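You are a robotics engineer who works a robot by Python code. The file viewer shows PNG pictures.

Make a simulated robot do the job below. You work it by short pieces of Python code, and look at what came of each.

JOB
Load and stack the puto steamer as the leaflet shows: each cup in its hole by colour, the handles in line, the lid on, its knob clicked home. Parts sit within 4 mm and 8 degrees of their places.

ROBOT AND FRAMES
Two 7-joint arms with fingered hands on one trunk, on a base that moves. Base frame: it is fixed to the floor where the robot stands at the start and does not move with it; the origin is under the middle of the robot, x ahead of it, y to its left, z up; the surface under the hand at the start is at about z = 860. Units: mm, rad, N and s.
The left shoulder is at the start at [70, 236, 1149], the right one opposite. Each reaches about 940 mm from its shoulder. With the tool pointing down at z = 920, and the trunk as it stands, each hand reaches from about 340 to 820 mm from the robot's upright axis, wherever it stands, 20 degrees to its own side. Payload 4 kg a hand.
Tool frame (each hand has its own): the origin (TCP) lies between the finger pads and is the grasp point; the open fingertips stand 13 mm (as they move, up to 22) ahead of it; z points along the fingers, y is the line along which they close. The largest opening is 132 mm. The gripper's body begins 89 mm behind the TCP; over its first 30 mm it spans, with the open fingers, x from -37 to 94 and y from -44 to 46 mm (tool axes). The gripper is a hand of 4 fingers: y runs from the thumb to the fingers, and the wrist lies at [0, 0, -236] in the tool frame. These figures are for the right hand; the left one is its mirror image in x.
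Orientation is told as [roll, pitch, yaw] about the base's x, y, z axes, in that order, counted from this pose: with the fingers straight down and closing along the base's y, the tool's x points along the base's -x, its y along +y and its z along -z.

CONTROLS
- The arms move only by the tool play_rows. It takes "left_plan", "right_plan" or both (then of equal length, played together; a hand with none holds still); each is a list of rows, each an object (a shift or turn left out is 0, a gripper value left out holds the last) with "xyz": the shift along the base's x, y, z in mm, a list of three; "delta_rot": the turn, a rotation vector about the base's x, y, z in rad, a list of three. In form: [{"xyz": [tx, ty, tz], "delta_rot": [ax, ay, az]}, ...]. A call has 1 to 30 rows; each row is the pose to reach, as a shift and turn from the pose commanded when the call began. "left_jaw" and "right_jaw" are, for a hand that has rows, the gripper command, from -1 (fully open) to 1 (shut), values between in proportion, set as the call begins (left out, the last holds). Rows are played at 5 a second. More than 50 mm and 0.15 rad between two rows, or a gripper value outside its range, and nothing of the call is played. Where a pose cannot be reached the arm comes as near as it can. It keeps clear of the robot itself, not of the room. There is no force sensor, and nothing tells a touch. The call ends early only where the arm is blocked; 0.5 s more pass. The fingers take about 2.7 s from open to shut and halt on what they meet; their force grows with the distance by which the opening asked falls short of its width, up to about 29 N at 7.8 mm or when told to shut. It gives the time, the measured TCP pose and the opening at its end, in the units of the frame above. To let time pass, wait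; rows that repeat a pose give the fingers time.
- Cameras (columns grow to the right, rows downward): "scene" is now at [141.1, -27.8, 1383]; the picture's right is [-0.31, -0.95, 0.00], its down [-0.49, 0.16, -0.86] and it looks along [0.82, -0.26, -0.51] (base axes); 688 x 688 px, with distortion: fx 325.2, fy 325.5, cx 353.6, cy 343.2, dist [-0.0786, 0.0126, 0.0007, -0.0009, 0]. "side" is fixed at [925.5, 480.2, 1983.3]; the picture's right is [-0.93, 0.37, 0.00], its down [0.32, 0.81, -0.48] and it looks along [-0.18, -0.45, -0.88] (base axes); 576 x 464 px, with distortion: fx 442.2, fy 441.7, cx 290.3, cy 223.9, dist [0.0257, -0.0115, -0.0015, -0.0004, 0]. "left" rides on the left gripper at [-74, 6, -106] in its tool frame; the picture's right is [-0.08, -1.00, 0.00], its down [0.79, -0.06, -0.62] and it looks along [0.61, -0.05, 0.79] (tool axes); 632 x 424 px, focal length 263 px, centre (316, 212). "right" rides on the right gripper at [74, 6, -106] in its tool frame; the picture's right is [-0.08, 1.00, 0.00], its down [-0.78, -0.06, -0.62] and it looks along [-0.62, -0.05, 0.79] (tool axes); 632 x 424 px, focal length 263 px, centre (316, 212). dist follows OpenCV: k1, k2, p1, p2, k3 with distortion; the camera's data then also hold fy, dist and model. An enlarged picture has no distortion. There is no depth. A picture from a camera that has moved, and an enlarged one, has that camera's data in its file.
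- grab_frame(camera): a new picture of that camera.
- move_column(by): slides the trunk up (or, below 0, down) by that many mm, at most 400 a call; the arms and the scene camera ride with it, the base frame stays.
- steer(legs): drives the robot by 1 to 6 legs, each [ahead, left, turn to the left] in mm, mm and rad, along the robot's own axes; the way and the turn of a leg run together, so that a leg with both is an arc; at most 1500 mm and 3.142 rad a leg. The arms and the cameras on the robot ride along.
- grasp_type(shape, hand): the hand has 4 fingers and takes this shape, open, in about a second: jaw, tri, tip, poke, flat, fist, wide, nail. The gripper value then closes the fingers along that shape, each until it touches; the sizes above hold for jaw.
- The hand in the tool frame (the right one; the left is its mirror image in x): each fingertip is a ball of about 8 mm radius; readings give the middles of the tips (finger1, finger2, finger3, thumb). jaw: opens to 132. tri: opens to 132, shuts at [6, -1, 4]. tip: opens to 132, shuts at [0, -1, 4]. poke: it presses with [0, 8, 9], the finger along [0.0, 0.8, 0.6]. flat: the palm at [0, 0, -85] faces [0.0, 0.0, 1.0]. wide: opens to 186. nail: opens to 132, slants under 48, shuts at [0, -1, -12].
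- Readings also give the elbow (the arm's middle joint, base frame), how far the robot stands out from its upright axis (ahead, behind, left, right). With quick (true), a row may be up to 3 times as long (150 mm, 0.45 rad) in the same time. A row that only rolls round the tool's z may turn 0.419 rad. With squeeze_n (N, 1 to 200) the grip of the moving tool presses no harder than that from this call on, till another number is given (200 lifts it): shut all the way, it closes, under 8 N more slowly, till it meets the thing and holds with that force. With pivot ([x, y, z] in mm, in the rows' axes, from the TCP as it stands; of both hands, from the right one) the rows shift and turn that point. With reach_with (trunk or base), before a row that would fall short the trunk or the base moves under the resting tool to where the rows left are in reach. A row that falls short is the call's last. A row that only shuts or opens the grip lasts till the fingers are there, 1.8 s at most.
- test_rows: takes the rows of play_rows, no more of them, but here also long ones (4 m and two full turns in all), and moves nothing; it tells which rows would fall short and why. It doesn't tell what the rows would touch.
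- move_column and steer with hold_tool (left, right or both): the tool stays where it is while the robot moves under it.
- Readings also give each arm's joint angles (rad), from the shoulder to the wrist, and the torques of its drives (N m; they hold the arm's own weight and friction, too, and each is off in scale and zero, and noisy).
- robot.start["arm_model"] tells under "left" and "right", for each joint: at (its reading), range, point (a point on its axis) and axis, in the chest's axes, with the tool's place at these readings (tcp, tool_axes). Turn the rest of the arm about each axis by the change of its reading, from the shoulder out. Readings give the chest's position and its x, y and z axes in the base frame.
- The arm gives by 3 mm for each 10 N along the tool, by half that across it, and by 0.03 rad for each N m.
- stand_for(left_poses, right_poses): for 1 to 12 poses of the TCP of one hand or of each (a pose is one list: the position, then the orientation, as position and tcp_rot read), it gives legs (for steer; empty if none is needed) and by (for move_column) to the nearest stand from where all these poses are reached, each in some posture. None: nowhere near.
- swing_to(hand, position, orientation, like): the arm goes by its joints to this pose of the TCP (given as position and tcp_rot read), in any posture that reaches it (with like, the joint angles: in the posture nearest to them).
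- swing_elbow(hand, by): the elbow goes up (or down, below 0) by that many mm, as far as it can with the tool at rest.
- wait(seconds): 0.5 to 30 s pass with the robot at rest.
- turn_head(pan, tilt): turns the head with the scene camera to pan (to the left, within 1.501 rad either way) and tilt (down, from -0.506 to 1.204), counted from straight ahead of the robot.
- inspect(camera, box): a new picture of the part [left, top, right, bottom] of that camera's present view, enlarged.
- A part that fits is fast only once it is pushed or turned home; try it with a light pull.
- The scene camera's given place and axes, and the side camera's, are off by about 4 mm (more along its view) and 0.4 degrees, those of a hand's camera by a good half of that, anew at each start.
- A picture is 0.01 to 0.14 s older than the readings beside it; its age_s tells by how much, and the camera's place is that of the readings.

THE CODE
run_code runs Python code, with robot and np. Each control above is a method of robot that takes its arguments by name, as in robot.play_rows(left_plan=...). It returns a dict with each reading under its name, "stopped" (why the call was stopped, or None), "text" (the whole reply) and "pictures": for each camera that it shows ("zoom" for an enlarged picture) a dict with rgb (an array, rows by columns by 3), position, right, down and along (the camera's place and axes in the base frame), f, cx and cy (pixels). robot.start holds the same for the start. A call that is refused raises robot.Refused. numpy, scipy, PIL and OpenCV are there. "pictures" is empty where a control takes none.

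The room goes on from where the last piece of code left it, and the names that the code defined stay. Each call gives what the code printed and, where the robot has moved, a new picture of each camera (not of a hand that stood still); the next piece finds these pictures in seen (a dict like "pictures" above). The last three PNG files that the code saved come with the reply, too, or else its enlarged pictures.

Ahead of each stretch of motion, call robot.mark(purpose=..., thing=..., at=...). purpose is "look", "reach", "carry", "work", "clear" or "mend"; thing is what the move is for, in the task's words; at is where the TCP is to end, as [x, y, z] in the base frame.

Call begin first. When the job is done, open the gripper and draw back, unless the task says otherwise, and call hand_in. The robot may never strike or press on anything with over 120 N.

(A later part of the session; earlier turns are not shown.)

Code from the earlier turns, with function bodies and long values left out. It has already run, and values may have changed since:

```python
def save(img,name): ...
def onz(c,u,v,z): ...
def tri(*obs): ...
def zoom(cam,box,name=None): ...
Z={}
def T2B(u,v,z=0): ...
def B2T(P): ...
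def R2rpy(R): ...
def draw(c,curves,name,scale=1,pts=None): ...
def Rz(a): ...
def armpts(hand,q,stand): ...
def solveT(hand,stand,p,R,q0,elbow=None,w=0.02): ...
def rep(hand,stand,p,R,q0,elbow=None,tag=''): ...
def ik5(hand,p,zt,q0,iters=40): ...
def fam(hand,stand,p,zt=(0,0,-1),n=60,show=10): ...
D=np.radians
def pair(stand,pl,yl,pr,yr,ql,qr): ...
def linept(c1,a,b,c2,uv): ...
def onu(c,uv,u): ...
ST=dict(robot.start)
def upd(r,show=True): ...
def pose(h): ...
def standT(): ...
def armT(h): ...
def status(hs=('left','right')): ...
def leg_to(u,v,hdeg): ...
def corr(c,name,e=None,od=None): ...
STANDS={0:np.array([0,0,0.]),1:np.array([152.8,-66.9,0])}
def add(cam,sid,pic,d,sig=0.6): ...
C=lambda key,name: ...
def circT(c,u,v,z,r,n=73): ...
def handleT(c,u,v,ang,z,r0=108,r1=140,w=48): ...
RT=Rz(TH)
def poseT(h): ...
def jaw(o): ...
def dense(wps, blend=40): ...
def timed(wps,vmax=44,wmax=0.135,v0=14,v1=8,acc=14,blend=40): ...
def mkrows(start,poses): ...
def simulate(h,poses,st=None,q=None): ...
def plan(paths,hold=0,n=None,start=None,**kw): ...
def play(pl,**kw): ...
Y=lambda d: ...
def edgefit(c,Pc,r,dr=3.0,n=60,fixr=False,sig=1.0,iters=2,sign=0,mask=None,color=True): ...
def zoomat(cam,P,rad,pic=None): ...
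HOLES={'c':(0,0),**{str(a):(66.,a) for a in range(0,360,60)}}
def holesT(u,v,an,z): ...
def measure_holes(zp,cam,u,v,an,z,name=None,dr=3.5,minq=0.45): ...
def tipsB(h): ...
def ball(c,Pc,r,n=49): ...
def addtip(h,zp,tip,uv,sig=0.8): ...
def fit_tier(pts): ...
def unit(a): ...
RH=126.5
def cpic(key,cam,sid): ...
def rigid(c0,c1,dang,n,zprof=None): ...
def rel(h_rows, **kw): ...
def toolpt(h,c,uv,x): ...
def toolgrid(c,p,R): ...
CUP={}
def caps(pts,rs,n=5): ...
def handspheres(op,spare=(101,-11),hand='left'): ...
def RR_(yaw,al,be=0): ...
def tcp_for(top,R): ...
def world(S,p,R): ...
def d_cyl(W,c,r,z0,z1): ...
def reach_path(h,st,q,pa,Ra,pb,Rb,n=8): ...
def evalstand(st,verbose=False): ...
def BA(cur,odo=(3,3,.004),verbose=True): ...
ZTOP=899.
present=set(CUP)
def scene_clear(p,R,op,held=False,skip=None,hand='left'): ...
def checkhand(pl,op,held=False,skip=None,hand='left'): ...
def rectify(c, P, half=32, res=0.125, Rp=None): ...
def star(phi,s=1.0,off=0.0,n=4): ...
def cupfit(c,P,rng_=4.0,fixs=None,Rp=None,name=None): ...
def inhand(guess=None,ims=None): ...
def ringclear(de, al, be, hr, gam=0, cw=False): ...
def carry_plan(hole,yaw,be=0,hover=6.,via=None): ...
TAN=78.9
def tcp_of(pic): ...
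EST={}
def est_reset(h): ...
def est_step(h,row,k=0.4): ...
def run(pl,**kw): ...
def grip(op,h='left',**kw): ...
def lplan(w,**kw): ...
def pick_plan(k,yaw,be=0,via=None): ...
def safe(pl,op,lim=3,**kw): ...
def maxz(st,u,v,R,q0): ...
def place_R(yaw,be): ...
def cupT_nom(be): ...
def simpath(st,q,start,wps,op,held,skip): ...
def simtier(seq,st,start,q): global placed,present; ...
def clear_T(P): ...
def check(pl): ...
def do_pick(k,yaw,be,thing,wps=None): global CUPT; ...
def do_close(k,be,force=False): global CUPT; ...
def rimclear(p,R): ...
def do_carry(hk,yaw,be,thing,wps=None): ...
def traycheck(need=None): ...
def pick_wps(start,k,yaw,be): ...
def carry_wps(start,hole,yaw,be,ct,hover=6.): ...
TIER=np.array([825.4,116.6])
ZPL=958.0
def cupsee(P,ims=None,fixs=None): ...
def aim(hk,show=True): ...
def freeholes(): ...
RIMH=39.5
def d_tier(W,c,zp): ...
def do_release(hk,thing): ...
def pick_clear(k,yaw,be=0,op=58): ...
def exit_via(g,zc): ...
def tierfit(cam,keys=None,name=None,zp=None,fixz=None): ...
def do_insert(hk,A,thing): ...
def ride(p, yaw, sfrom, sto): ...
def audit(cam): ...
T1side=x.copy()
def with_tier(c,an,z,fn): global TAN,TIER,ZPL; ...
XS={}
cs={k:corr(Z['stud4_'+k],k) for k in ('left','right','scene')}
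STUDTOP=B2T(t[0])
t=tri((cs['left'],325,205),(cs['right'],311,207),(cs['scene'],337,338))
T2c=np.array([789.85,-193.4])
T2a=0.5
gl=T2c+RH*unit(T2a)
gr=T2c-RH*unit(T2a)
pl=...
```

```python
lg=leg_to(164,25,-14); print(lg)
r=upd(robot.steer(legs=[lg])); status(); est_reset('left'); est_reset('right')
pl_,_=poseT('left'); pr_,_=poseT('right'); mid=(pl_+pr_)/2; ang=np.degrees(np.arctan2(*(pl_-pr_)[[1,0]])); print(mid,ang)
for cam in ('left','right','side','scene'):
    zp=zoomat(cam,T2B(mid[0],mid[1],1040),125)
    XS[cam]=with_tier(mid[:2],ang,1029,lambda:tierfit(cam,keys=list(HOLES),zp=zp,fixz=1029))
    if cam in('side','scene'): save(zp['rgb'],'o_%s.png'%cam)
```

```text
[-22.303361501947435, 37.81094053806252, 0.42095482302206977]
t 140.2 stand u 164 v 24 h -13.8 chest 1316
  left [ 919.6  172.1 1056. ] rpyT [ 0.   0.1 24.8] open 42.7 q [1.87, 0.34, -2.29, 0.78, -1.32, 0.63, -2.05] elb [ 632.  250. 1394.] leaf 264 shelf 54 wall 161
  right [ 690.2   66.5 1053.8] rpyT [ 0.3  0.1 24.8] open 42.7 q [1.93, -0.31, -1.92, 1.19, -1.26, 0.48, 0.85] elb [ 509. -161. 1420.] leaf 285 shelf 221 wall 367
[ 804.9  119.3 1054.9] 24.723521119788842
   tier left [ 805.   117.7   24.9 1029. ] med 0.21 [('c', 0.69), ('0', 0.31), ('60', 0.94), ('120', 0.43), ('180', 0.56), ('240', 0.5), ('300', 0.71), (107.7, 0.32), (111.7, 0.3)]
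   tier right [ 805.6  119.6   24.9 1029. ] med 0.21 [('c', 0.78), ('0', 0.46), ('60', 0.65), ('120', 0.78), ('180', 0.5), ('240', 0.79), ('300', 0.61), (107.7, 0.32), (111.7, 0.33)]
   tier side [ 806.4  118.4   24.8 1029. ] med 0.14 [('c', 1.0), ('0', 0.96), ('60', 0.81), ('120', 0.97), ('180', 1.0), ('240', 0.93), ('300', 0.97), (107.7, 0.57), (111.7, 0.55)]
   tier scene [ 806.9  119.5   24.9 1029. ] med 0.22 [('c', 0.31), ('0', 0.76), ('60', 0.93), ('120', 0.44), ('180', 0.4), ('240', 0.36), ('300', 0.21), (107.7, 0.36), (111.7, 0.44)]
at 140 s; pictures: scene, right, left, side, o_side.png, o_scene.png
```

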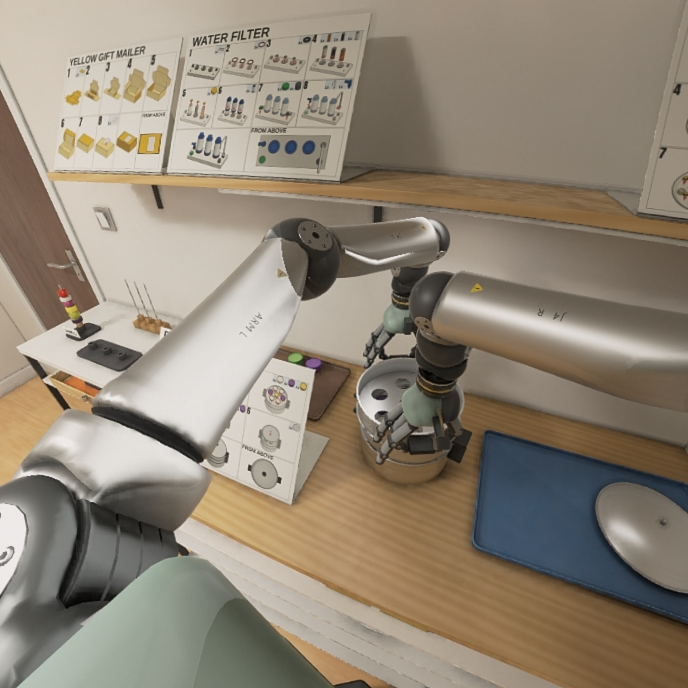

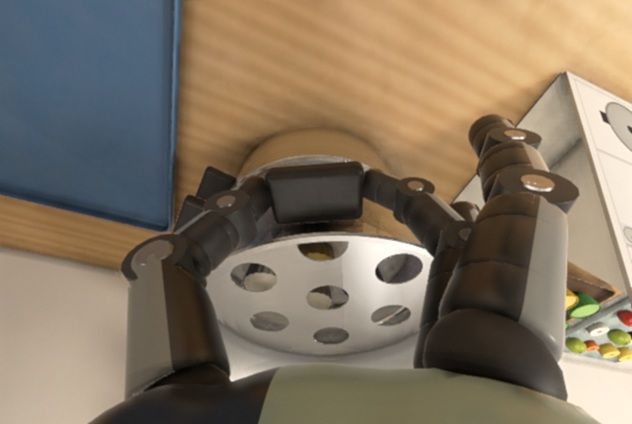

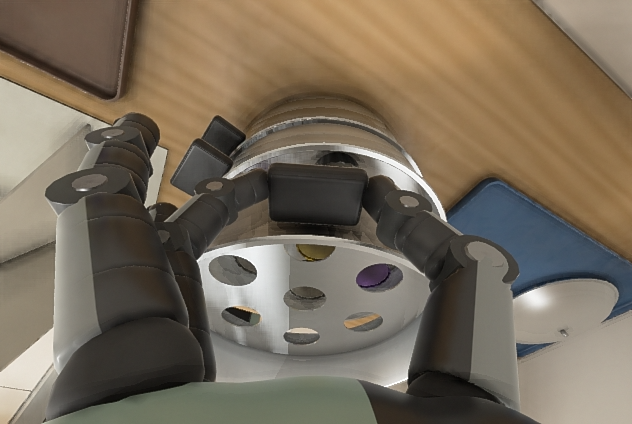

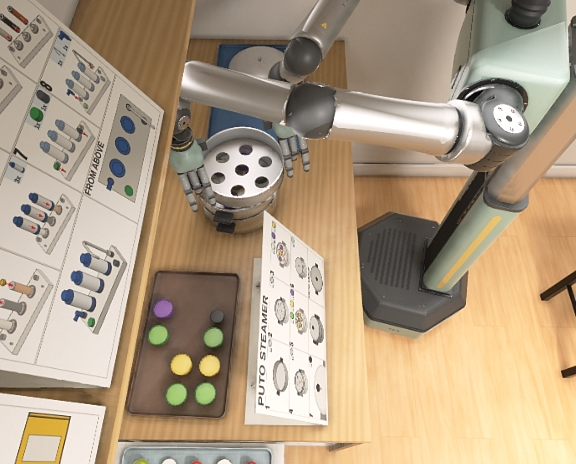

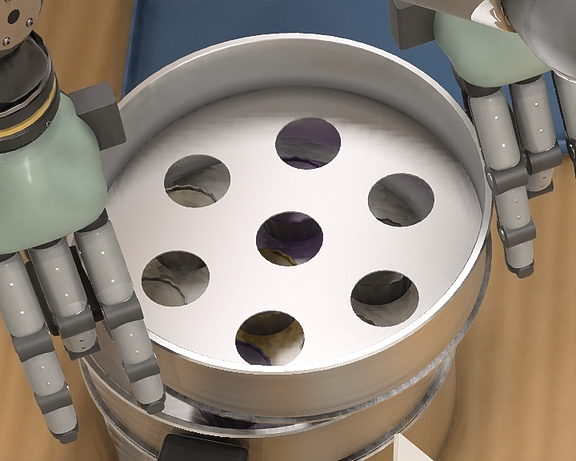

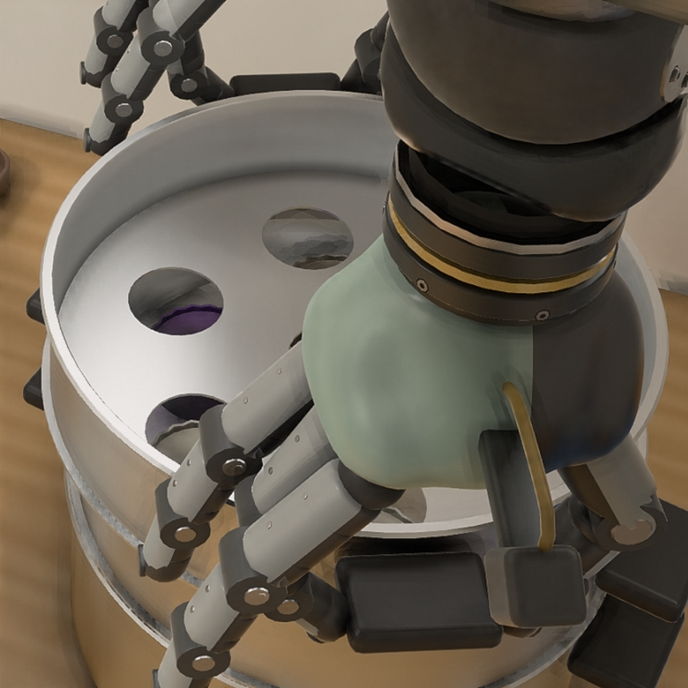

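```python
pl=rigid((805.3,118.6,1029),(826,114.8,1026),79.0-24.85,11,lambda t:t**3)
if check(pl):
    r=run(pl); status()
    for cam in ('left','right','scene'):
        zp=zoomat(cam,T2B(826,114.8,1025),135)
        XS[cam]=with_tier((826,114.8),79,1026,lambda:tierfit(cam,keys=list(HOLES),zp=zp,fixz=1026))
    c=corr(zp,'scene'); x=XS['scene']
    for r0 in (107.7,111.7):
        Pc,r,q,rms,pts=edgefit(c,T2B(x[0],x[1],997.5),r0,dr=2.5,fixr=True,n=200,mask=lambda a:np.cos(a-D(170))>0); print('tier1 rim in scene',r0,B2T(Pc),q)
    draw(c,[circT(c,*x[:2],997.5,111.7),circT(c,*x[:2],1065.5,111.7)],'o3.png',scale=1.5)
    for i,cam in enumerate(('left','right')):
        zp=zoom(cam,[220,100,420,250]); c=corr(zp,cam); x=XS[cam]; a=D(x[2])+(0 if cam=='left' else np.pi)
        draw(c,[handleT(c,*x[:2],a,986,r1=139,w=46),handleT(c,*x[:2],a,1054,r1=139,w=46),circT(c,*x[:2],997.5,111.7),handleT(c,*x[:2],a,934,r1=139,w=46)],'o%d.png'%(i+1),scale=1.6)
```

```text
sim left leaf 201 shelf 48 wall 158 err 0 q end [1.87, 0.72, -1.98, 1.21, -1.45, 0.28, -1.06]
  sim right leaf 286 shelf 157 wall 294 err 53 q end [2.03, -0.4, -2.56, 0.96, -0.72, 1.08, -0.02]
  arm gap 138
  rows 11 right hand would fall short: row 9, 10, 11 (row 9: the arm would meet the robot's body; short by 9.0 mm and 0.07 rad; no clear posture reaches the last pose from here; it does with the base 100.0 mm ahead and 0.0 to the left; it does with the tool turned by [-0.14, -0.209, 0.0] rad about the base axes; with reach_with the robot looks for a place from which the rows are in reach)
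at 140 s; pictures: scene, side
```

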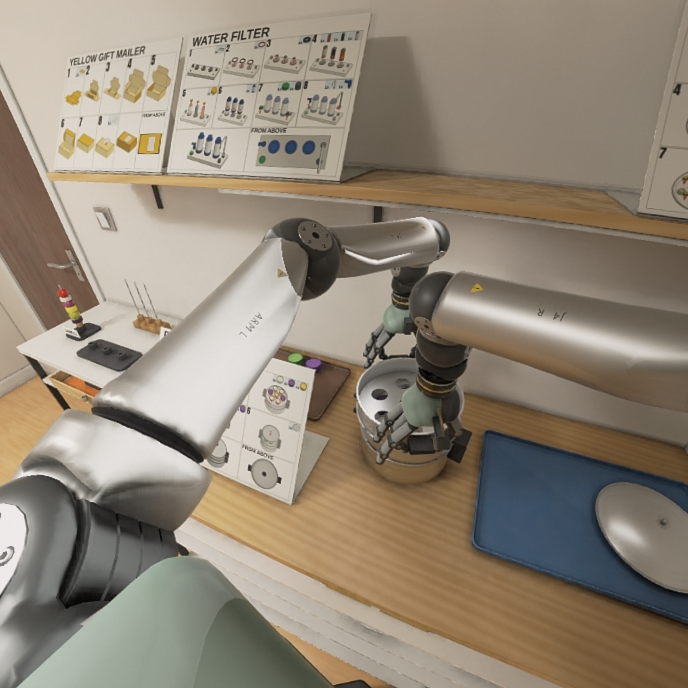

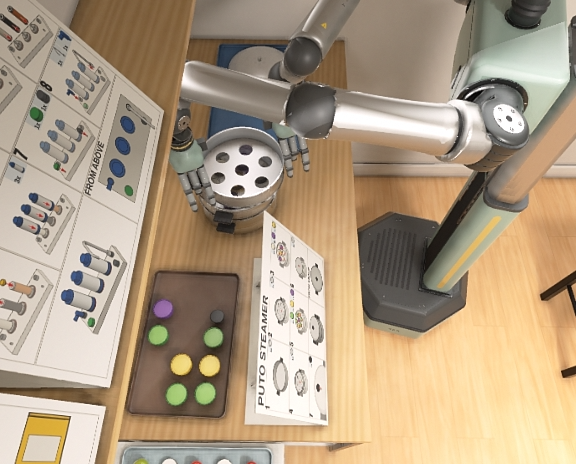

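```python
s=standT()
for st in [(166,70,D(-14),s[3]),(166,100,D(-14),s[3]),(166,130,D(-16),s[3]),(166,80,D(-10),s[3])]:
    print(st[:2],np.degrees(st[2])); arms={}
    for h in ('left','right'):
        q=np.array(ST[h+'_joint angles']); p,R=poseT(h)
        for t in (.33,.66,1): q,ep,er=solveT(h,np.array(s)+(np.array(st)-s)*t,p,R,q)
        print('  hold',h,'err %.0f'%ep); arms[h]=simulate(h,pl['poses'][h],st,q)
    print('  gap',min(np.linalg.norm(a[:,None]-b[None],axis=2).min() for a,b in zip(arms['left'],arms['right'])))
def P6(p,R): return [*T2B(*p).round(1).tolist(),*R2rpy(RT@R).round(3).tolist()]
print(robot.stand_for(left_poses=[P6(*pl['poses']['left'][i]) for i in (0,5,10)],right_poses=[P6(*pl['poses']['right'][i]) for i in (0,5,10)])['text'])
```

```text
(166, 70) -14.0
  hold left err 0
  sim left leaf 201 shelf 48 wall 158 err 0 q end [1.84, 0.65, -1.93, 1.21, -1.47, 0.27, -0.98]
  hold right err 0
  sim right leaf 286 shelf 144 wall 275 err 0 q end [1.92, -0.39, -2.48, 0.76, -0.96, 0.96, -0.32]
  gap 145.9230154158741
(166, 100) -14.0
  hold left err 0
  sim left leaf 201 shelf 47 wall 158 err 0 q end [1.83, 0.59, -1.91, 1.19, -1.47, 0.27, -0.94]
  hold right err 0
  sim right leaf 286 shelf 142 wall 275 err 0 q end [1.93, -0.31, -2.45, 0.82, -0.98, 0.91, -0.37]
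  gap 141.65750768730172
(166, 130) -16.0
  hold left err 0
  sim left leaf 201 shelf 46 wall 158 err 0 q end [1.83, 0.59, -1.91, 1.22, -1.47, 0.27, -0.88]
  hold right err 0
  sim right leaf 286 shelf 143 wall 275 err 0 q end [1.92, -0.31, -2.48, 0.8, -0.96, 0.93, -0.41]
  gap 149.26313692099734
(166, 80) -10.0
  hold left err 6
  sim left leaf 201 shelf 51 wall 162 err 5 q end [1.81, 0.5, -1.92, 1.1, -1.47, 0.29, -1.01]
  hold right err 0
  sim right leaf 286 shelf 139 wall 275 err 0 q end [1.94, -0.23, -2.38, 0.91, -1.02, 0.83, -0.34]
  gap 122.02110885954147
legs: None
by: None
at 140 s; pictures: scene, side
```

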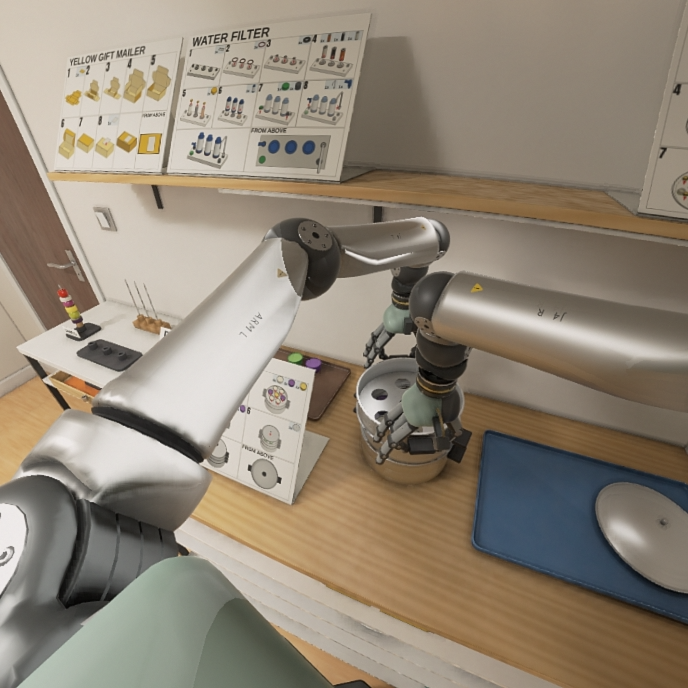

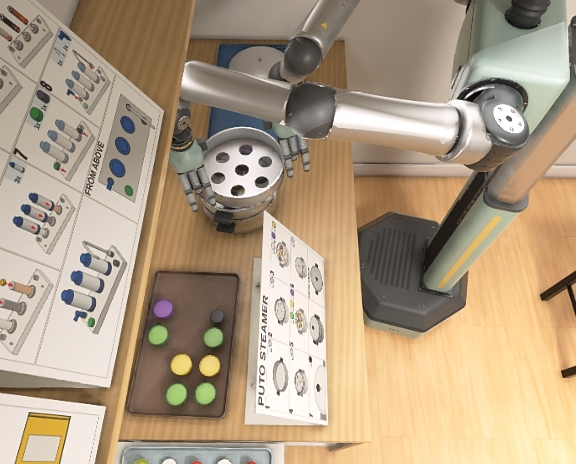

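```python
def rigid(c0,c1,dang,n,sprof=lambda t:t,zprof=lambda t:t):
    c0=np.array(c0,float);c1=np.array(c1,float); st={h:poseT(h) for h in ('left','right')}; ps={h:[] for h in st}
    for i in range(1,n+1):
        t=i/n; s=t-0.6*np.sin(2*np.pi*t)/(2*np.pi); c=c0+(c1-c0)*sprof(s); c[2]=c0[2]+(c1[2]-c0[2])*zprof(s)
        Q=Rz(D(dang)*s)
        for h,(p,R) in st.items(): ps[h].append((c+Q@(p-c0),Q@R))
    return {'poses':ps,'rows':{h+'_plan':mkrows(st[h],ps[h]) for h in ps}}
sp=lambda s:s**3; zp_=lambda s:min(1,3*s)
pl=rigid((805.3,118.6,1029),(826,114.8,1025.5),79.0-24.85,11,sp,zp_)
st=(166,85,D(-14),s[3])
for h in ('left','right'):
    q=np.array(ST[h+'_joint angles']); p,R=poseT(h)
    for t in (.33,.66,1):
        st_=np.array(s)+(np.array(st)-s)*t; q,ep,er=solveT(h,st_,p,R,q); print(h,'err %.0f shelf %.0f'%(ep,clear_T(armpts(h,q,st_))[1].min()),np.round(q,2).tolist())
    simulate(h,pl['poses'][h],st,q)
```

```text
left err 0 shelf 61 [1.82, 0.23, -2.37, 0.61, -1.32, 0.74, -2.08]
left err 0 shelf 62 [1.81, 0.18, -2.39, 0.58, -1.32, 0.77, -2.07]
left err 0 shelf 65 [1.8, 0.13, -2.42, 0.54, -1.32, 0.81, -2.05]
  sim left leaf 200 shelf 51 wall 159 err 0 q end [1.83, 0.62, -1.92, 1.2, -1.47, 0.27, -0.96]
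right err 0 shelf 217 [1.92, -0.29, -1.94, 1.17, -1.26, 0.5, 0.8]
right err 0 shelf 217 [1.92, -0.23, -1.94, 1.23, -1.25, 0.48, 0.8]
right err 0 shelf 216 [1.93, -0.17, -1.94, 1.29, -1.25, 0.46, 0.79]
  sim right leaf 286 shelf 143 wall 275 err 0 q end [1.92, -0.35, -2.46, 0.79, -0.97, 0.93, -0.35]
at 140 s; pictures: none, as the robot has not moved
```

```python
lg=leg_to(165,85,-14); print(lg)
r=upd(robot.steer(legs=[lg],hold_tool='both')); status(); est_reset('left'); est_reset('right')
pl_,_=poseT('left'); pr_,_=poseT('right'); mid=(pl_+pr_)/2; ang=np.degrees(np.arctan2(*(pl_-pr_)[[1,0]])); print(mid,ang)
for cam in ('left','right','side'):
    zp=zoomat(cam,T2B(mid[0],mid[1],1040),125)
    XS[cam]=with_tier(mid[:2],ang,1029,lambda:tierfit(cam,keys=list(HOLES),zp=zp,fixz=1029))
c0=(XS['left'][:2]+XS['right'][:2])/2; sh=T1side[:2]-XS['side'][:2]; print(c0,sh)
pl=rigid((*c0,1029),(*(c0+sh),1025.5),79.0-XS['side'][2],11,sp,zp_); print(check(pl))
```

```text
[-13.546691209030405, 59.08050852465691, -0.003045176977930275]
t 142.2 stand u 168 v 87 h -13.5 chest 1317
  left [ 919.6  171.5 1056.4] rpyT [-0.   0.1 24.7] open 42.7 q [1.84, 0.2, -2.31, 0.68, -1.33, 0.69, -2.0] elb [ 633.  260. 1387.] leaf 258 shelf 55 wall 161
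  right [ 689.9   65.8 1053.7] rpyT [ 0.2 -0.1 24.6] open 42.7 q [1.93, -0.14, -1.91, 1.35, -1.26, 0.43, 0.83] elb [ 512. -161. 1426.] leaf 285 shelf 220 wall 392
[ 804.8  118.6 1055.1] 24.699113705867955
   tier left [ 803.4  117.1   25.  1029. ] med 0.31 [('c', 0.67), ('0', 0.33), ('60', 0.92), ('120', 0.53), ('180', 0.54), ('240', 0.51), ('300', 0.67), (107.7, 0.32), (111.7, 0.34)]
   tier right [ 807.   119.4   24.7 1029. ] med 0.44 [('c', 0.69), ('0', 0.78), ('60', 0.58), ('120', 0.85), ('180', 0.53), ('240', 0.78), ('300', 0.71), (107.7, 0.31), (111.7, 0.31)]
   tier side [ 806.4  117.2   24.6 1029. ] med 0.17 [('c', 0.96), ('0', 1.0), ('60', 0.75), ('120', 1.0), ('180', 0.96), ('240', 0.9), ('300', 0.99), (107.7, 0.55), (111.7, 0.55)]
[805.2 118.2] [20.7 -2.6]
  sim left leaf 200 shelf 51 wall 159 err 0 q end [1.83, 0.61, -1.91, 1.21, -1.47, 0.27, -0.95]
  sim right leaf 286 shelf 142 wall 275 err 0 q end [1.93, -0.31, -2.42, 0.82, -1.0, 0.88, -0.36]
  arm gap 147
  rows 11 every row is in reach
True
at 142 s; pictures: scene, side, 388_zoom.png, 390_zoom.png, 392_zoom.png
```

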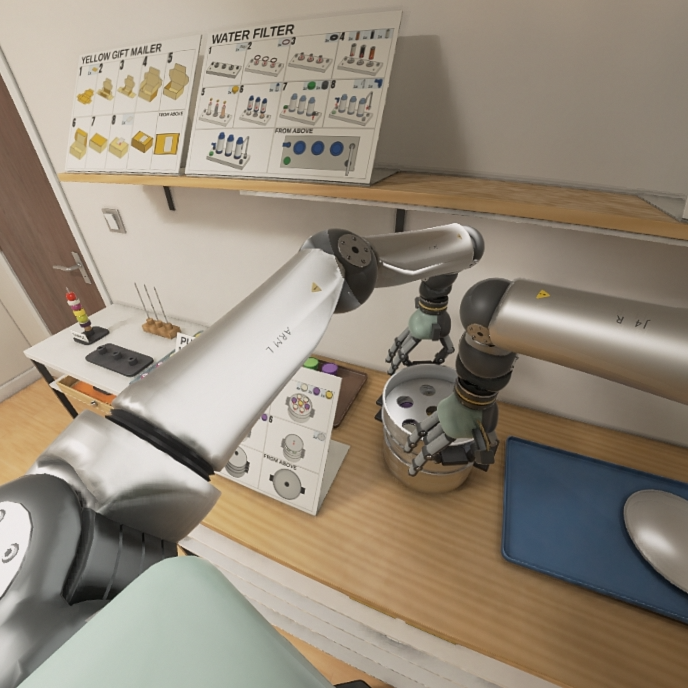

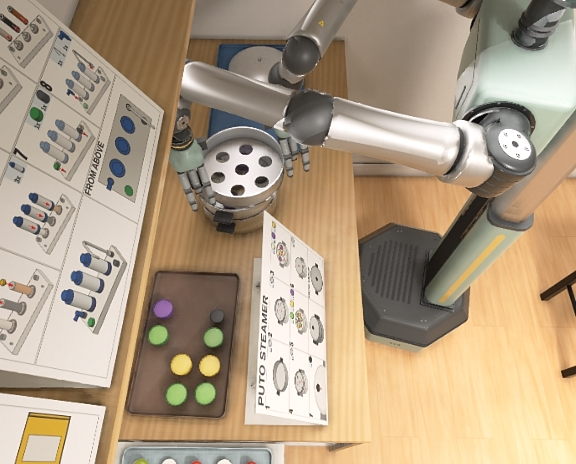

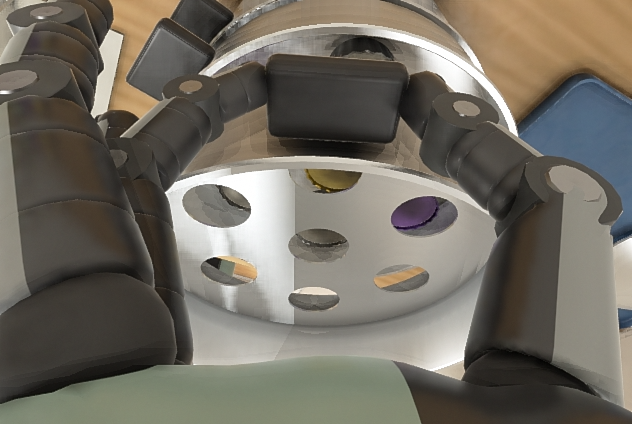

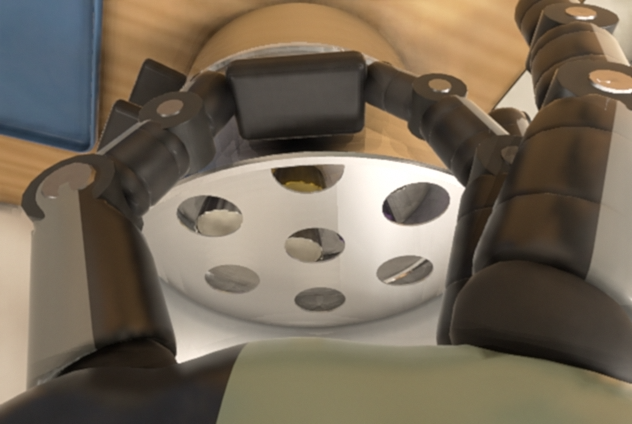

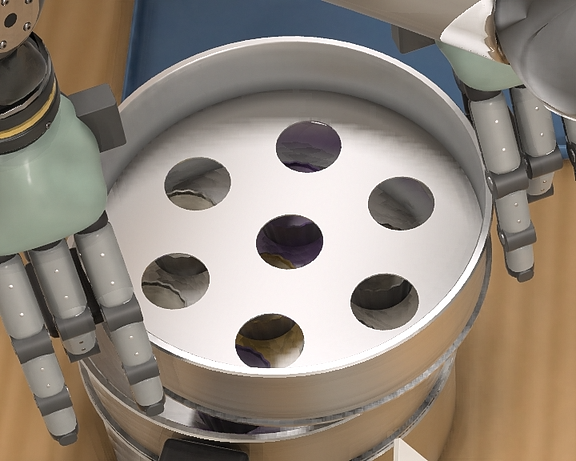

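```python
r=run(pl); status()
for cam in ('left','right','scene'):
    zp=zoomat(cam,T2B(826,115.5,1025),135)
    XS[cam]=with_tier((826,115.5),79,1026.5,lambda:tierfit(cam,keys=list(HOLES),zp=zp,fixz=1026.5 if cam=='scene' else None))
c=corr(zp,'scene'); x=XS['scene']
for r0 in (107.7,111.7):
    Pc,r,q,rms,pts=edgefit(c,T2B(x[0],x[1],997.5),r0,dr=2.5,fixr=True,n=200,mask=lambda a:np.cos(a-D(160))>0); print('tier1 rim in scene',r0,B2T(Pc),q)
draw(c,[circT(c,*x[:2],997.5,111.7),circT(c,*x[:2],1066,111.7)],'o3.png',scale=1.5)
for i,cam in enumerate(('left','right')):
    zp=zoom(cam,[220,100,420,250]); c=corr(zp,cam); x=XS[cam]; a=D(x[2])+(0 if cam=='left' else np.pi)
    draw(c,[handleT(c,*x[:2],a,986,r1=139,w=46),handleT(c,*x[:2],a,x[3]+28,r1=139,w=46),circT(c,*x[:2],997.5,111.7),handleT(c,*x[:2],a,934,r1=139,w=46)],'o%d.png'%(i+1),scale=1.6)
```

```text
t 144.9 stand u 168 v 87 h -13.5 chest 1316
  left [ 848.7  240.8 1052.4] rpyT [ 0.  -0.1 79.3] open 42.7 q [1.97, 0.61, -2.15, 1.33, -1.31, 0.39, -0.84] elb [ 611.  403. 1417.] leaf 199 shelf 74 wall 232
  right [ 802.1   -8.4 1051.9] rpyT [ 0.2 -0.3 79.2] open 42.7 q [1.94, -0.3, -2.35, 0.86, -1.05, 0.83, -0.38] elb [ 514. -116. 1413.] leaf 344 shelf 140 wall 279
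   tier left [ 826.4  118.2   79.6 1027.8] med 0.17 [('c', 0.43), ('0', 0.32), ('60', 0.71), ('120', 0.53), ('180', 0.49), ('240', 0.62), ('300', 0.85), (107.7, 0.32), (111.7, 0.34)]
   tier right [ 825.5  119.3   79.6 1027.3] med 0.22 [('c', 0.58), ('0', 0.43), ('60', 0.56), ('120', 0.81), ('180', 0.43), ('240', 0.9), (107.7, 0.33), (111.7, 0.33)]
   tier scene [ 826.8  116.9   79.4 1026.5] med 0.17 [('c', 0.97), ('0', 1.0), ('60', 0.74), ('120', 0.69), ('180', 0.76), ('240', 0.72), ('300', 0.79), (107.7, 0.48), (111.7, 0.47)]
tier1 rim in scene 107.7 [826.8 114.6 997.5] 0.58
tier1 rim in scene 111.7 [825.1 114.9 997.5] 0.82
at 145 s; pictures: scene, right, left, side, o3.png, o1.png, o2.png
```

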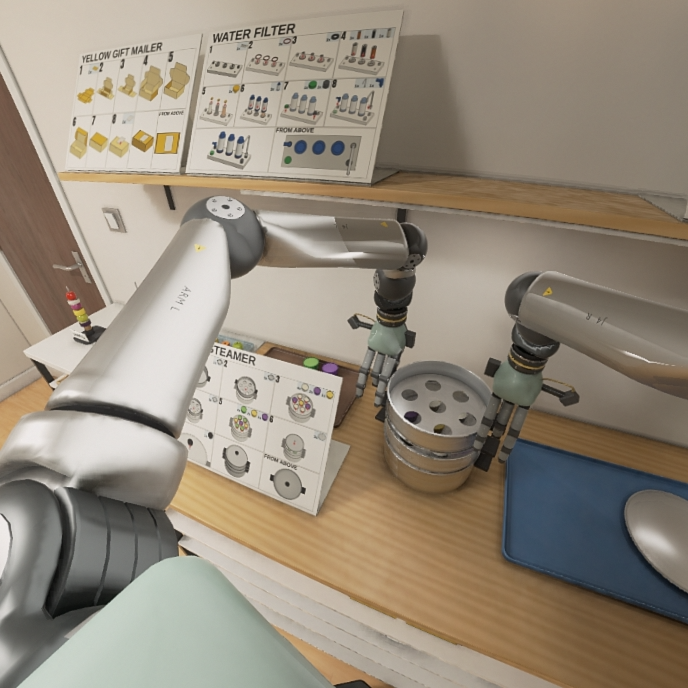

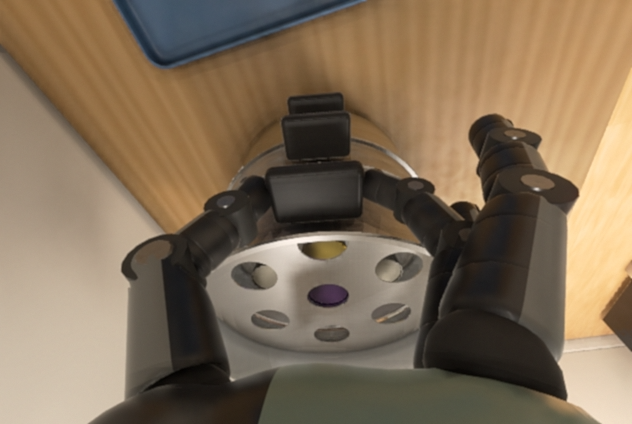

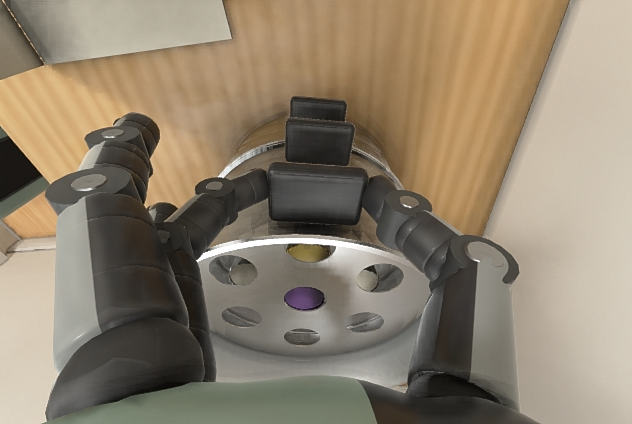

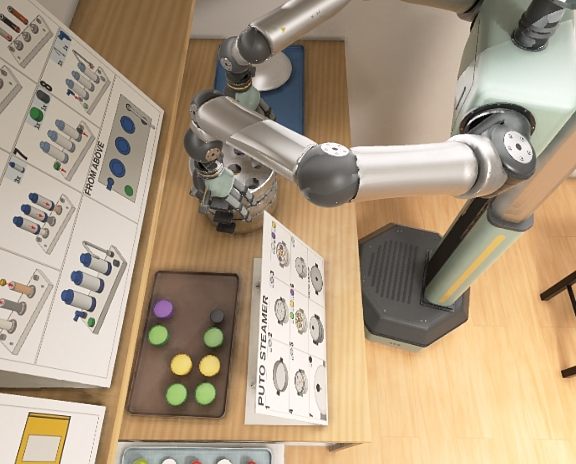

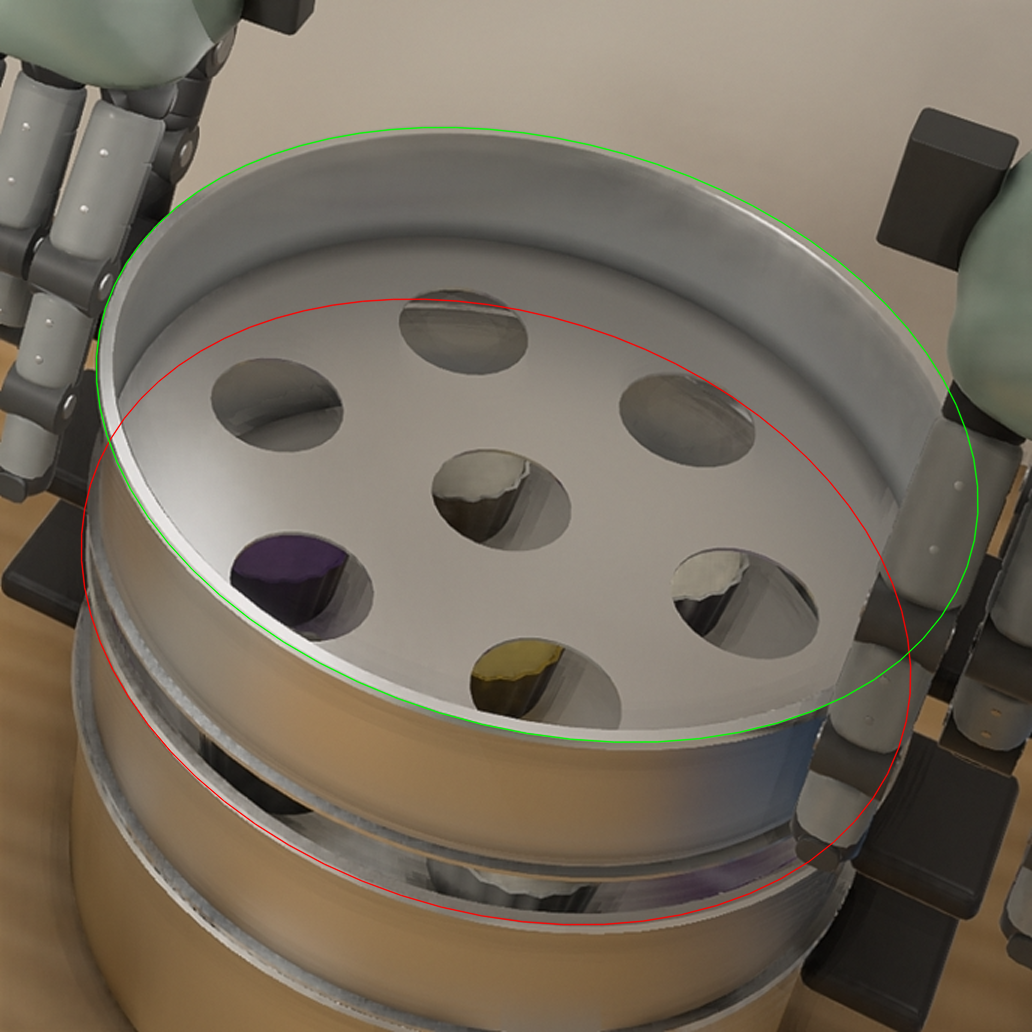

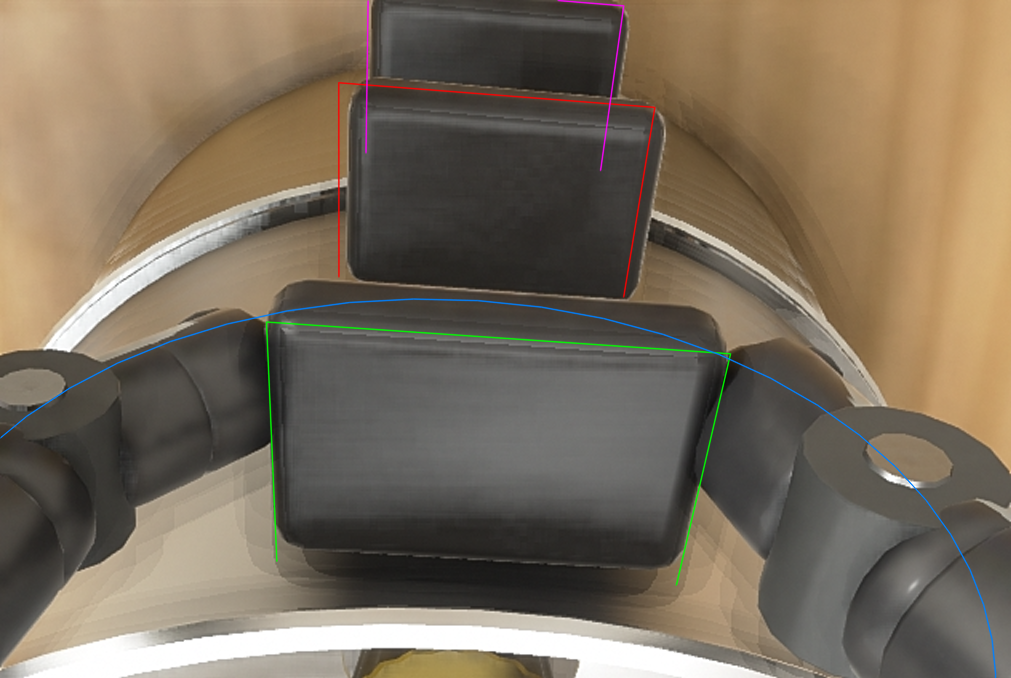

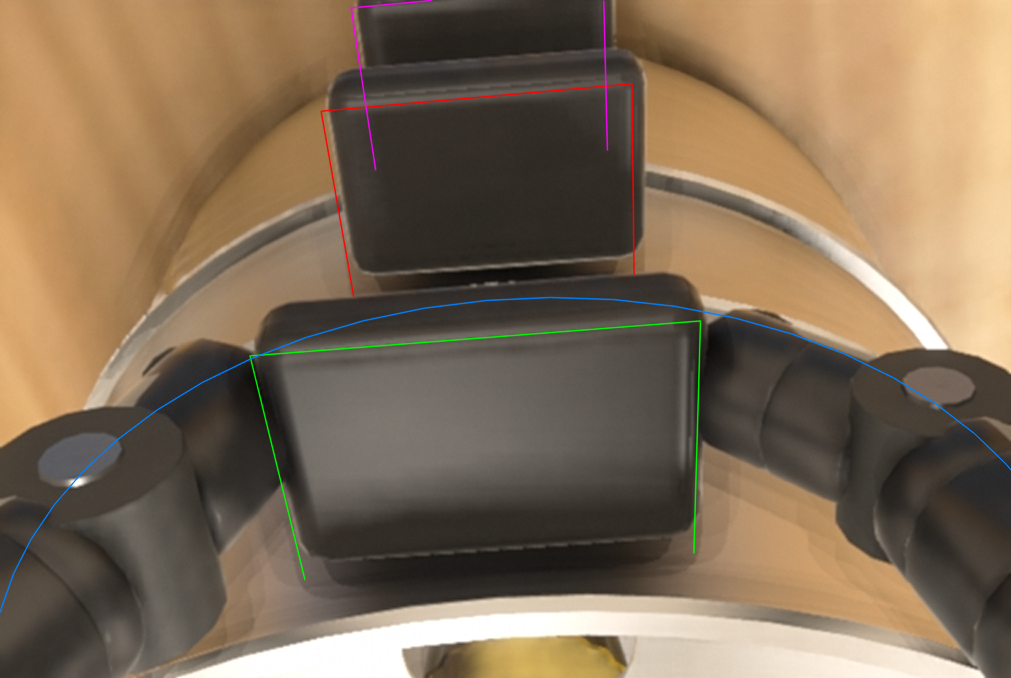

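```python
zs=[-2,-7,-12,-16,-18,-19]; fr=[0.8,1,1,1,1,1]
r=rel({'left':[(0.7*f,-2.4*f,z) for z,f in zip(zs,fr)],'right':[(-1.7*f,-2.0*f,z) for z,f in zip(zs,fr)]}); status()
for cam in ('left','right','scene'):
    zp=zoomat(cam,T2B(826,115.5,1005),135)
    XS[cam]=with_tier((826,115.5),79,1009.7,lambda:tierfit(cam,keys=list(HOLES),zp=zp,fixz=1009.7 if cam=='scene' else None))
save(zp['rgb'],'o3.png')
```

```text
t 146.2 stand u 168 v 87 h -13.5 chest 1317
  left [ 848.3  238.7 1035.5] rpyT [-0.1  0.1 79.1] open 42.7 q [1.94, 0.61, -2.15, 1.32, -1.29, 0.37, -0.84] elb [ 614.  400. 1408.] leaf 187 shelf 85 wall 232
  right [ 800.2  -11.4 1033.8] rpyT [ 0.1 -0.5 78.8] open 42.7 q [1.91, -0.28, -2.34, 0.87, -1.04, 0.79, -0.37] elb [ 517. -122. 1406.] leaf 341 shelf 149 wall 279
   tier left [ 825.   115.1   79.2 1010.7] med 0.15 [('c', 0.42), ('0', 0.49), ('60', 0.58), ('120', 0.58), ('180', 0.49), ('240', 0.61), ('300', 0.68), (107.7, 0.29), (111.7, 0.31)]
   tier right [ 825.2  115.    79.2 1009.9] med 0.21 [('c', 0.39), ('0', 0.35), ('60', 0.54), ('120', 0.58), ('180', 0.44), ('240', 0.56), ('300', 0.51), (107.7, 0.33), (111.7, 0.37)]
   tier scene [ 826.   114.    79.1 1009.7] med 0.15 [('c', 0.89), ('0', 1.0), ('60', 0.68), ('120', 0.56), ('180', 0.99), ('240', 0.65), ('300', 0.69), (107.7, 0.57), (111.7, 0.49)]
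at 146 s; pictures: scene, right, left, side, o3.png
```

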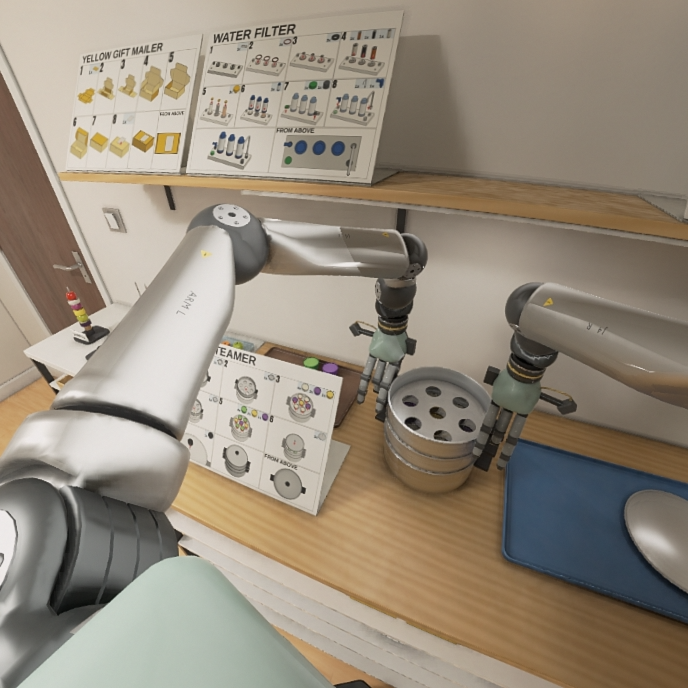

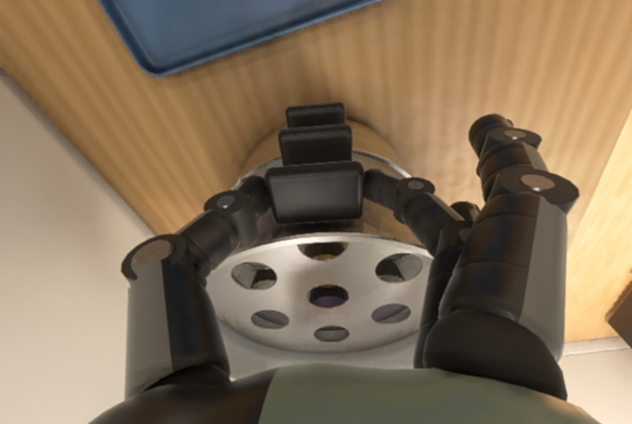

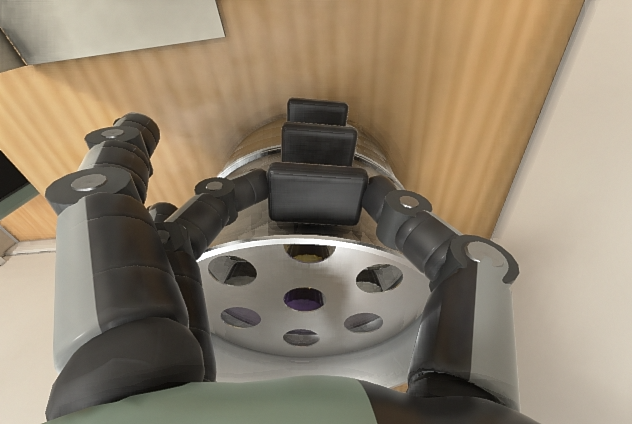

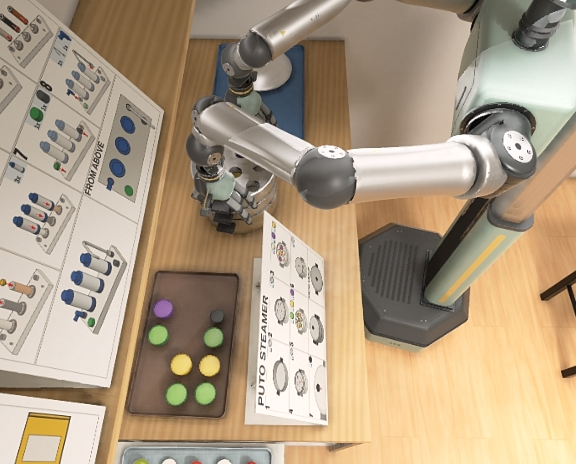

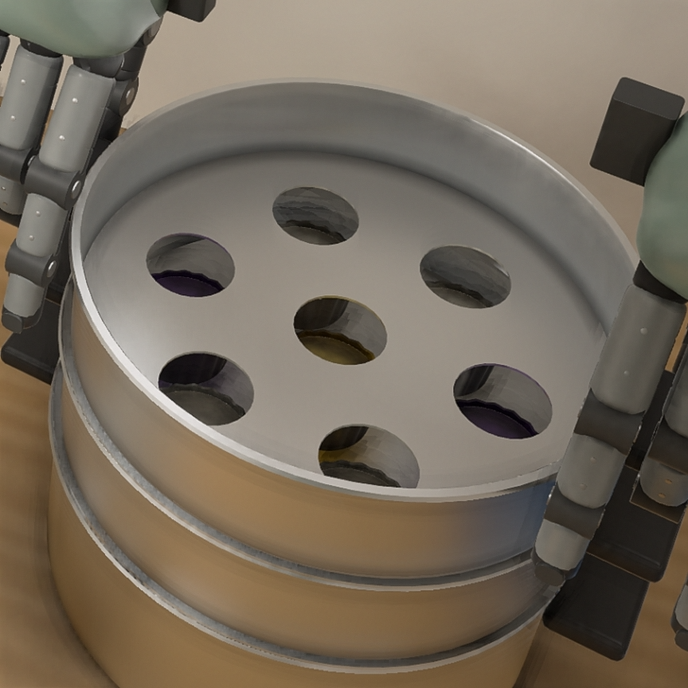

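```python
robot.mark(purpose='clear',thing='second tier',at=T2B(780,-60,1080).round().tolist())
r=upd(robot.play_rows(left_plan=[{}],right_plan=[{}],left_jaw=jaw(59),right_jaw=jaw(62))); status(); est_reset('left'); est_reset('right')
TIER=np.array([825.1,115.2]); TAN=79.1; ZPL=1009.7; placed=[]; filled=set()
tierfit('scene',fixz=ZPL)
def scene_clear(p,R,op,held=False,skip=None,hand='left'):
    W=world(np.vstack(handspheres(op,(102,-11.3),hand)),p,R); out={}
    if held: W=np.vstack([W,world(handspheres(op,(86,-1),hand)[1],p,R)])
    if held is True:
        top=p+R@np.array([0,-0.7,-5.8]); a=np.linspace(0,2*np.pi,16,endpoint=False)
        Cc=[[top[0]+r*np.cos(t),top[1]+r*np.sin(t),top[2]-dz,0.] for r,dz in ((24.5,0),(22.5,11),(21,23.5),(16,33.5)) for t in a]; W=np.vstack([W,Cc])
    out['tray cups']=min([d_cyl(W,CUP[j],24.5 if j!='K' else 17,865,ZTOP if j!='K' else 895) for j in present if j!=skip]+[99])
    dl,ds,dw=clear_T(W[:,:3]); out['leaf']=(dl-W[:,3]).min(); out['wall']=(1078-W[:,0]-W[:,3]).min()
    r=np.hypot(W[:,0]-TIER[0],W[:,1]-TIER[1]); out['rim']=(np.hypot(np.maximum(np.abs(r-109.7)-2,0),np.maximum(W[:,2]-ZPL-RIMH,0))-W[:,3]).min()
    E=unit(TAN); al=np.abs((W[:,:2]-TIER)@E); ac=np.abs((W[:,:2]-TIER)@[-E[1],E[0]])
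    out['handle']=(np.linalg.norm(np.maximum(np.c_[np.abs(al-125)-14,ac-23,W[:,2]-ZPL-28],0),axis=1)-W[:,3]).min()
    out['placed']=min([d_cyl(W,c,24.5,ZPL,ZPL+23.5) for c in placed]+[99])
    return out
Q_B=np.array([1.83,1.04,-2.09,1.3,-1.28,0.46,-0.45])
SEQ2=[('P1',137,8,'c',137),('Y2',135,0,'180',TAN),('G2',215,0,'120',TAN+120),('G3',135,0,'240',TAN+60),('G1',137,8,'60',TAN+60),('G4',215,0,'300',TAN+120),('Y3',215,8,'0',TAN+2)]
for z in (1317,1350):
    print('chest',z); simtier(SEQ2,(164,398,D(-58),z),(np.array([850,240,1070.]),RR_(100,5)),Q_B)
```

```text
t 148.6 stand u 168 v 87 h -13.5 chest 1317
  left [ 848.8  235.8 1033.4] rpyT [-0.1  0.1 79. ] open 59.6 q [1.94, 0.61, -2.15, 1.32, -1.28, 0.37, -0.84] elb [ 615.  399. 1407.] leaf 187 shelf 85 wall 231
  right [ 798.   -10.1 1030.7] rpyT [ 0.2 -0.5 79. ] open 62.1 q [1.91, -0.28, -2.34, 0.88, -1.04, 0.78, -0.36] elb [ 518. -123. 1405.] leaf 339 shelf 151 wall 280
   tier scene [ 826.1  114.1   79.  1009.7] med 0.15 [('c', 0.88), ('0', 0.99), ('60', 0.67), ('120', 0.6), ('180', 1.0), ('240', 0.68), ('300', 0.68), (107.7, 0.52), (111.7, 0.47)]
chest 1317
  pick  P1 n 12 err 0 jm 0.22 tray cups 5 rim 17 handle 18 A shelf -19
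  carry c n 15 err 0 jm 0.32 tray cups 8 rim 7 handle 19 A shelf -20
  pick  Y2 n 17 err 0 jm 0.18 tray cups 9 rim 9 handle 19 placed 4 A shelf -15
  carry 180 n 19 err 16 jm 0.73 tray cups 9 rim 8 handle 20 placed 20 A shelf -19
  pick  G2 n 23 err 17 jm 3.30 tray cups 4 rim 8 handle 13 placed 4 A shelf -18
  carry 120 n 17 err 1 jm 3.39 tray cups 8 rim 8 handle 16 placed 14 A shelf -4
  pick  G3 n 20 err 0 jm 2.15 tray cups 13 rim 8 handle 19 placed 4 A shelf -14
  carry 240 n 20 err 0 jm 2.15 tray cups 9 rim 8 handle 20 placed 14 A shelf -21
  pick  G1 n 17 err 0 jm 2.82 rim 8 handle 23 placed 4 A shelf -14
  carry 60 n 16 err 0 jm 2.78 rim 7 handle 18 placed 14 A shelf -12
  pick  G4 n 18 err 12 jm 2.76 tray cups 7 leaf 24 rim 8 handle 19 placed 4 A shelf 0
  carry 300 n 18 err 14 jm 3.23 tray cups 10 leaf 25 rim 8 handle 17 placed 14 A shelf -8
  pick  Y3 n 17 err 0 jm 2.17 rim 8 handle 19 placed 4 A leaf 23 A shelf 2
  carry 0 n 23 err 0 jm 2.17 rim 6 handle 16 placed 9 A leaf 24 A shelf -6
chest 1350
  pick  P1 n 12 err 0 jm 0.40 tray cups 5 rim 17 handle 18 A shelf -23
  carry c n 15 err 0 jm 0.58 tray cups 8 rim 7 handle 19 A shelf -22
  pick  Y2 n 17 err 0 jm 0.42 tray cups 9 rim 9 handle 19 placed 4 A shelf -16
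  carry 180 n 19 err 0 jm 0.23 tray cups 9 rim 8 handle 20 placed 20 A shelf -27
  pick  G2 n 23 err 0 jm 0.22 tray cups 4 rim 8 handle 13 placed 4 A shelf -21
  carry 120 n 17 err 0 jm 0.59 tray cups 8 rim 8 handle 16 placed 14 A shelf -8
  pick  G3 n 20 err 0 jm 0.38 tray cups 13 rim 8 handle 19 placed 4 A shelf -16
  carry 240 n 20 err 0 jm 0.37 tray cups 9 rim 8 handle 20 placed 14 A shelf -27
  pick  G1 n 17 err 0 jm 0.54 rim 8 handle 23 placed 4 A shelf -20
  carry 60 n 16 err 0 jm 0.59 rim 7 handle 18 placed 14 A shelf -20
  pick  G4 n 18 err 0 jm 0.62 tray cups 7 leaf 24 rim 8 handle 19 placed 4 A shelf -9
  carry 300 n 18 err 0 jm 0.53 tray cups 10 leaf 25 rim 8 handle 17 placed 14 A shelf -15
  pick  Y3 n 17 err 0 jm 0.53 rim 8 handle 19 placed 4 A shelf -6
  carry 0 n 23 err 0 jm 0.51 rim 6 handle 16 placed 9 A shelf -24
at 149 s; pictures: scene, right, left, side, 415_zoom.png
```

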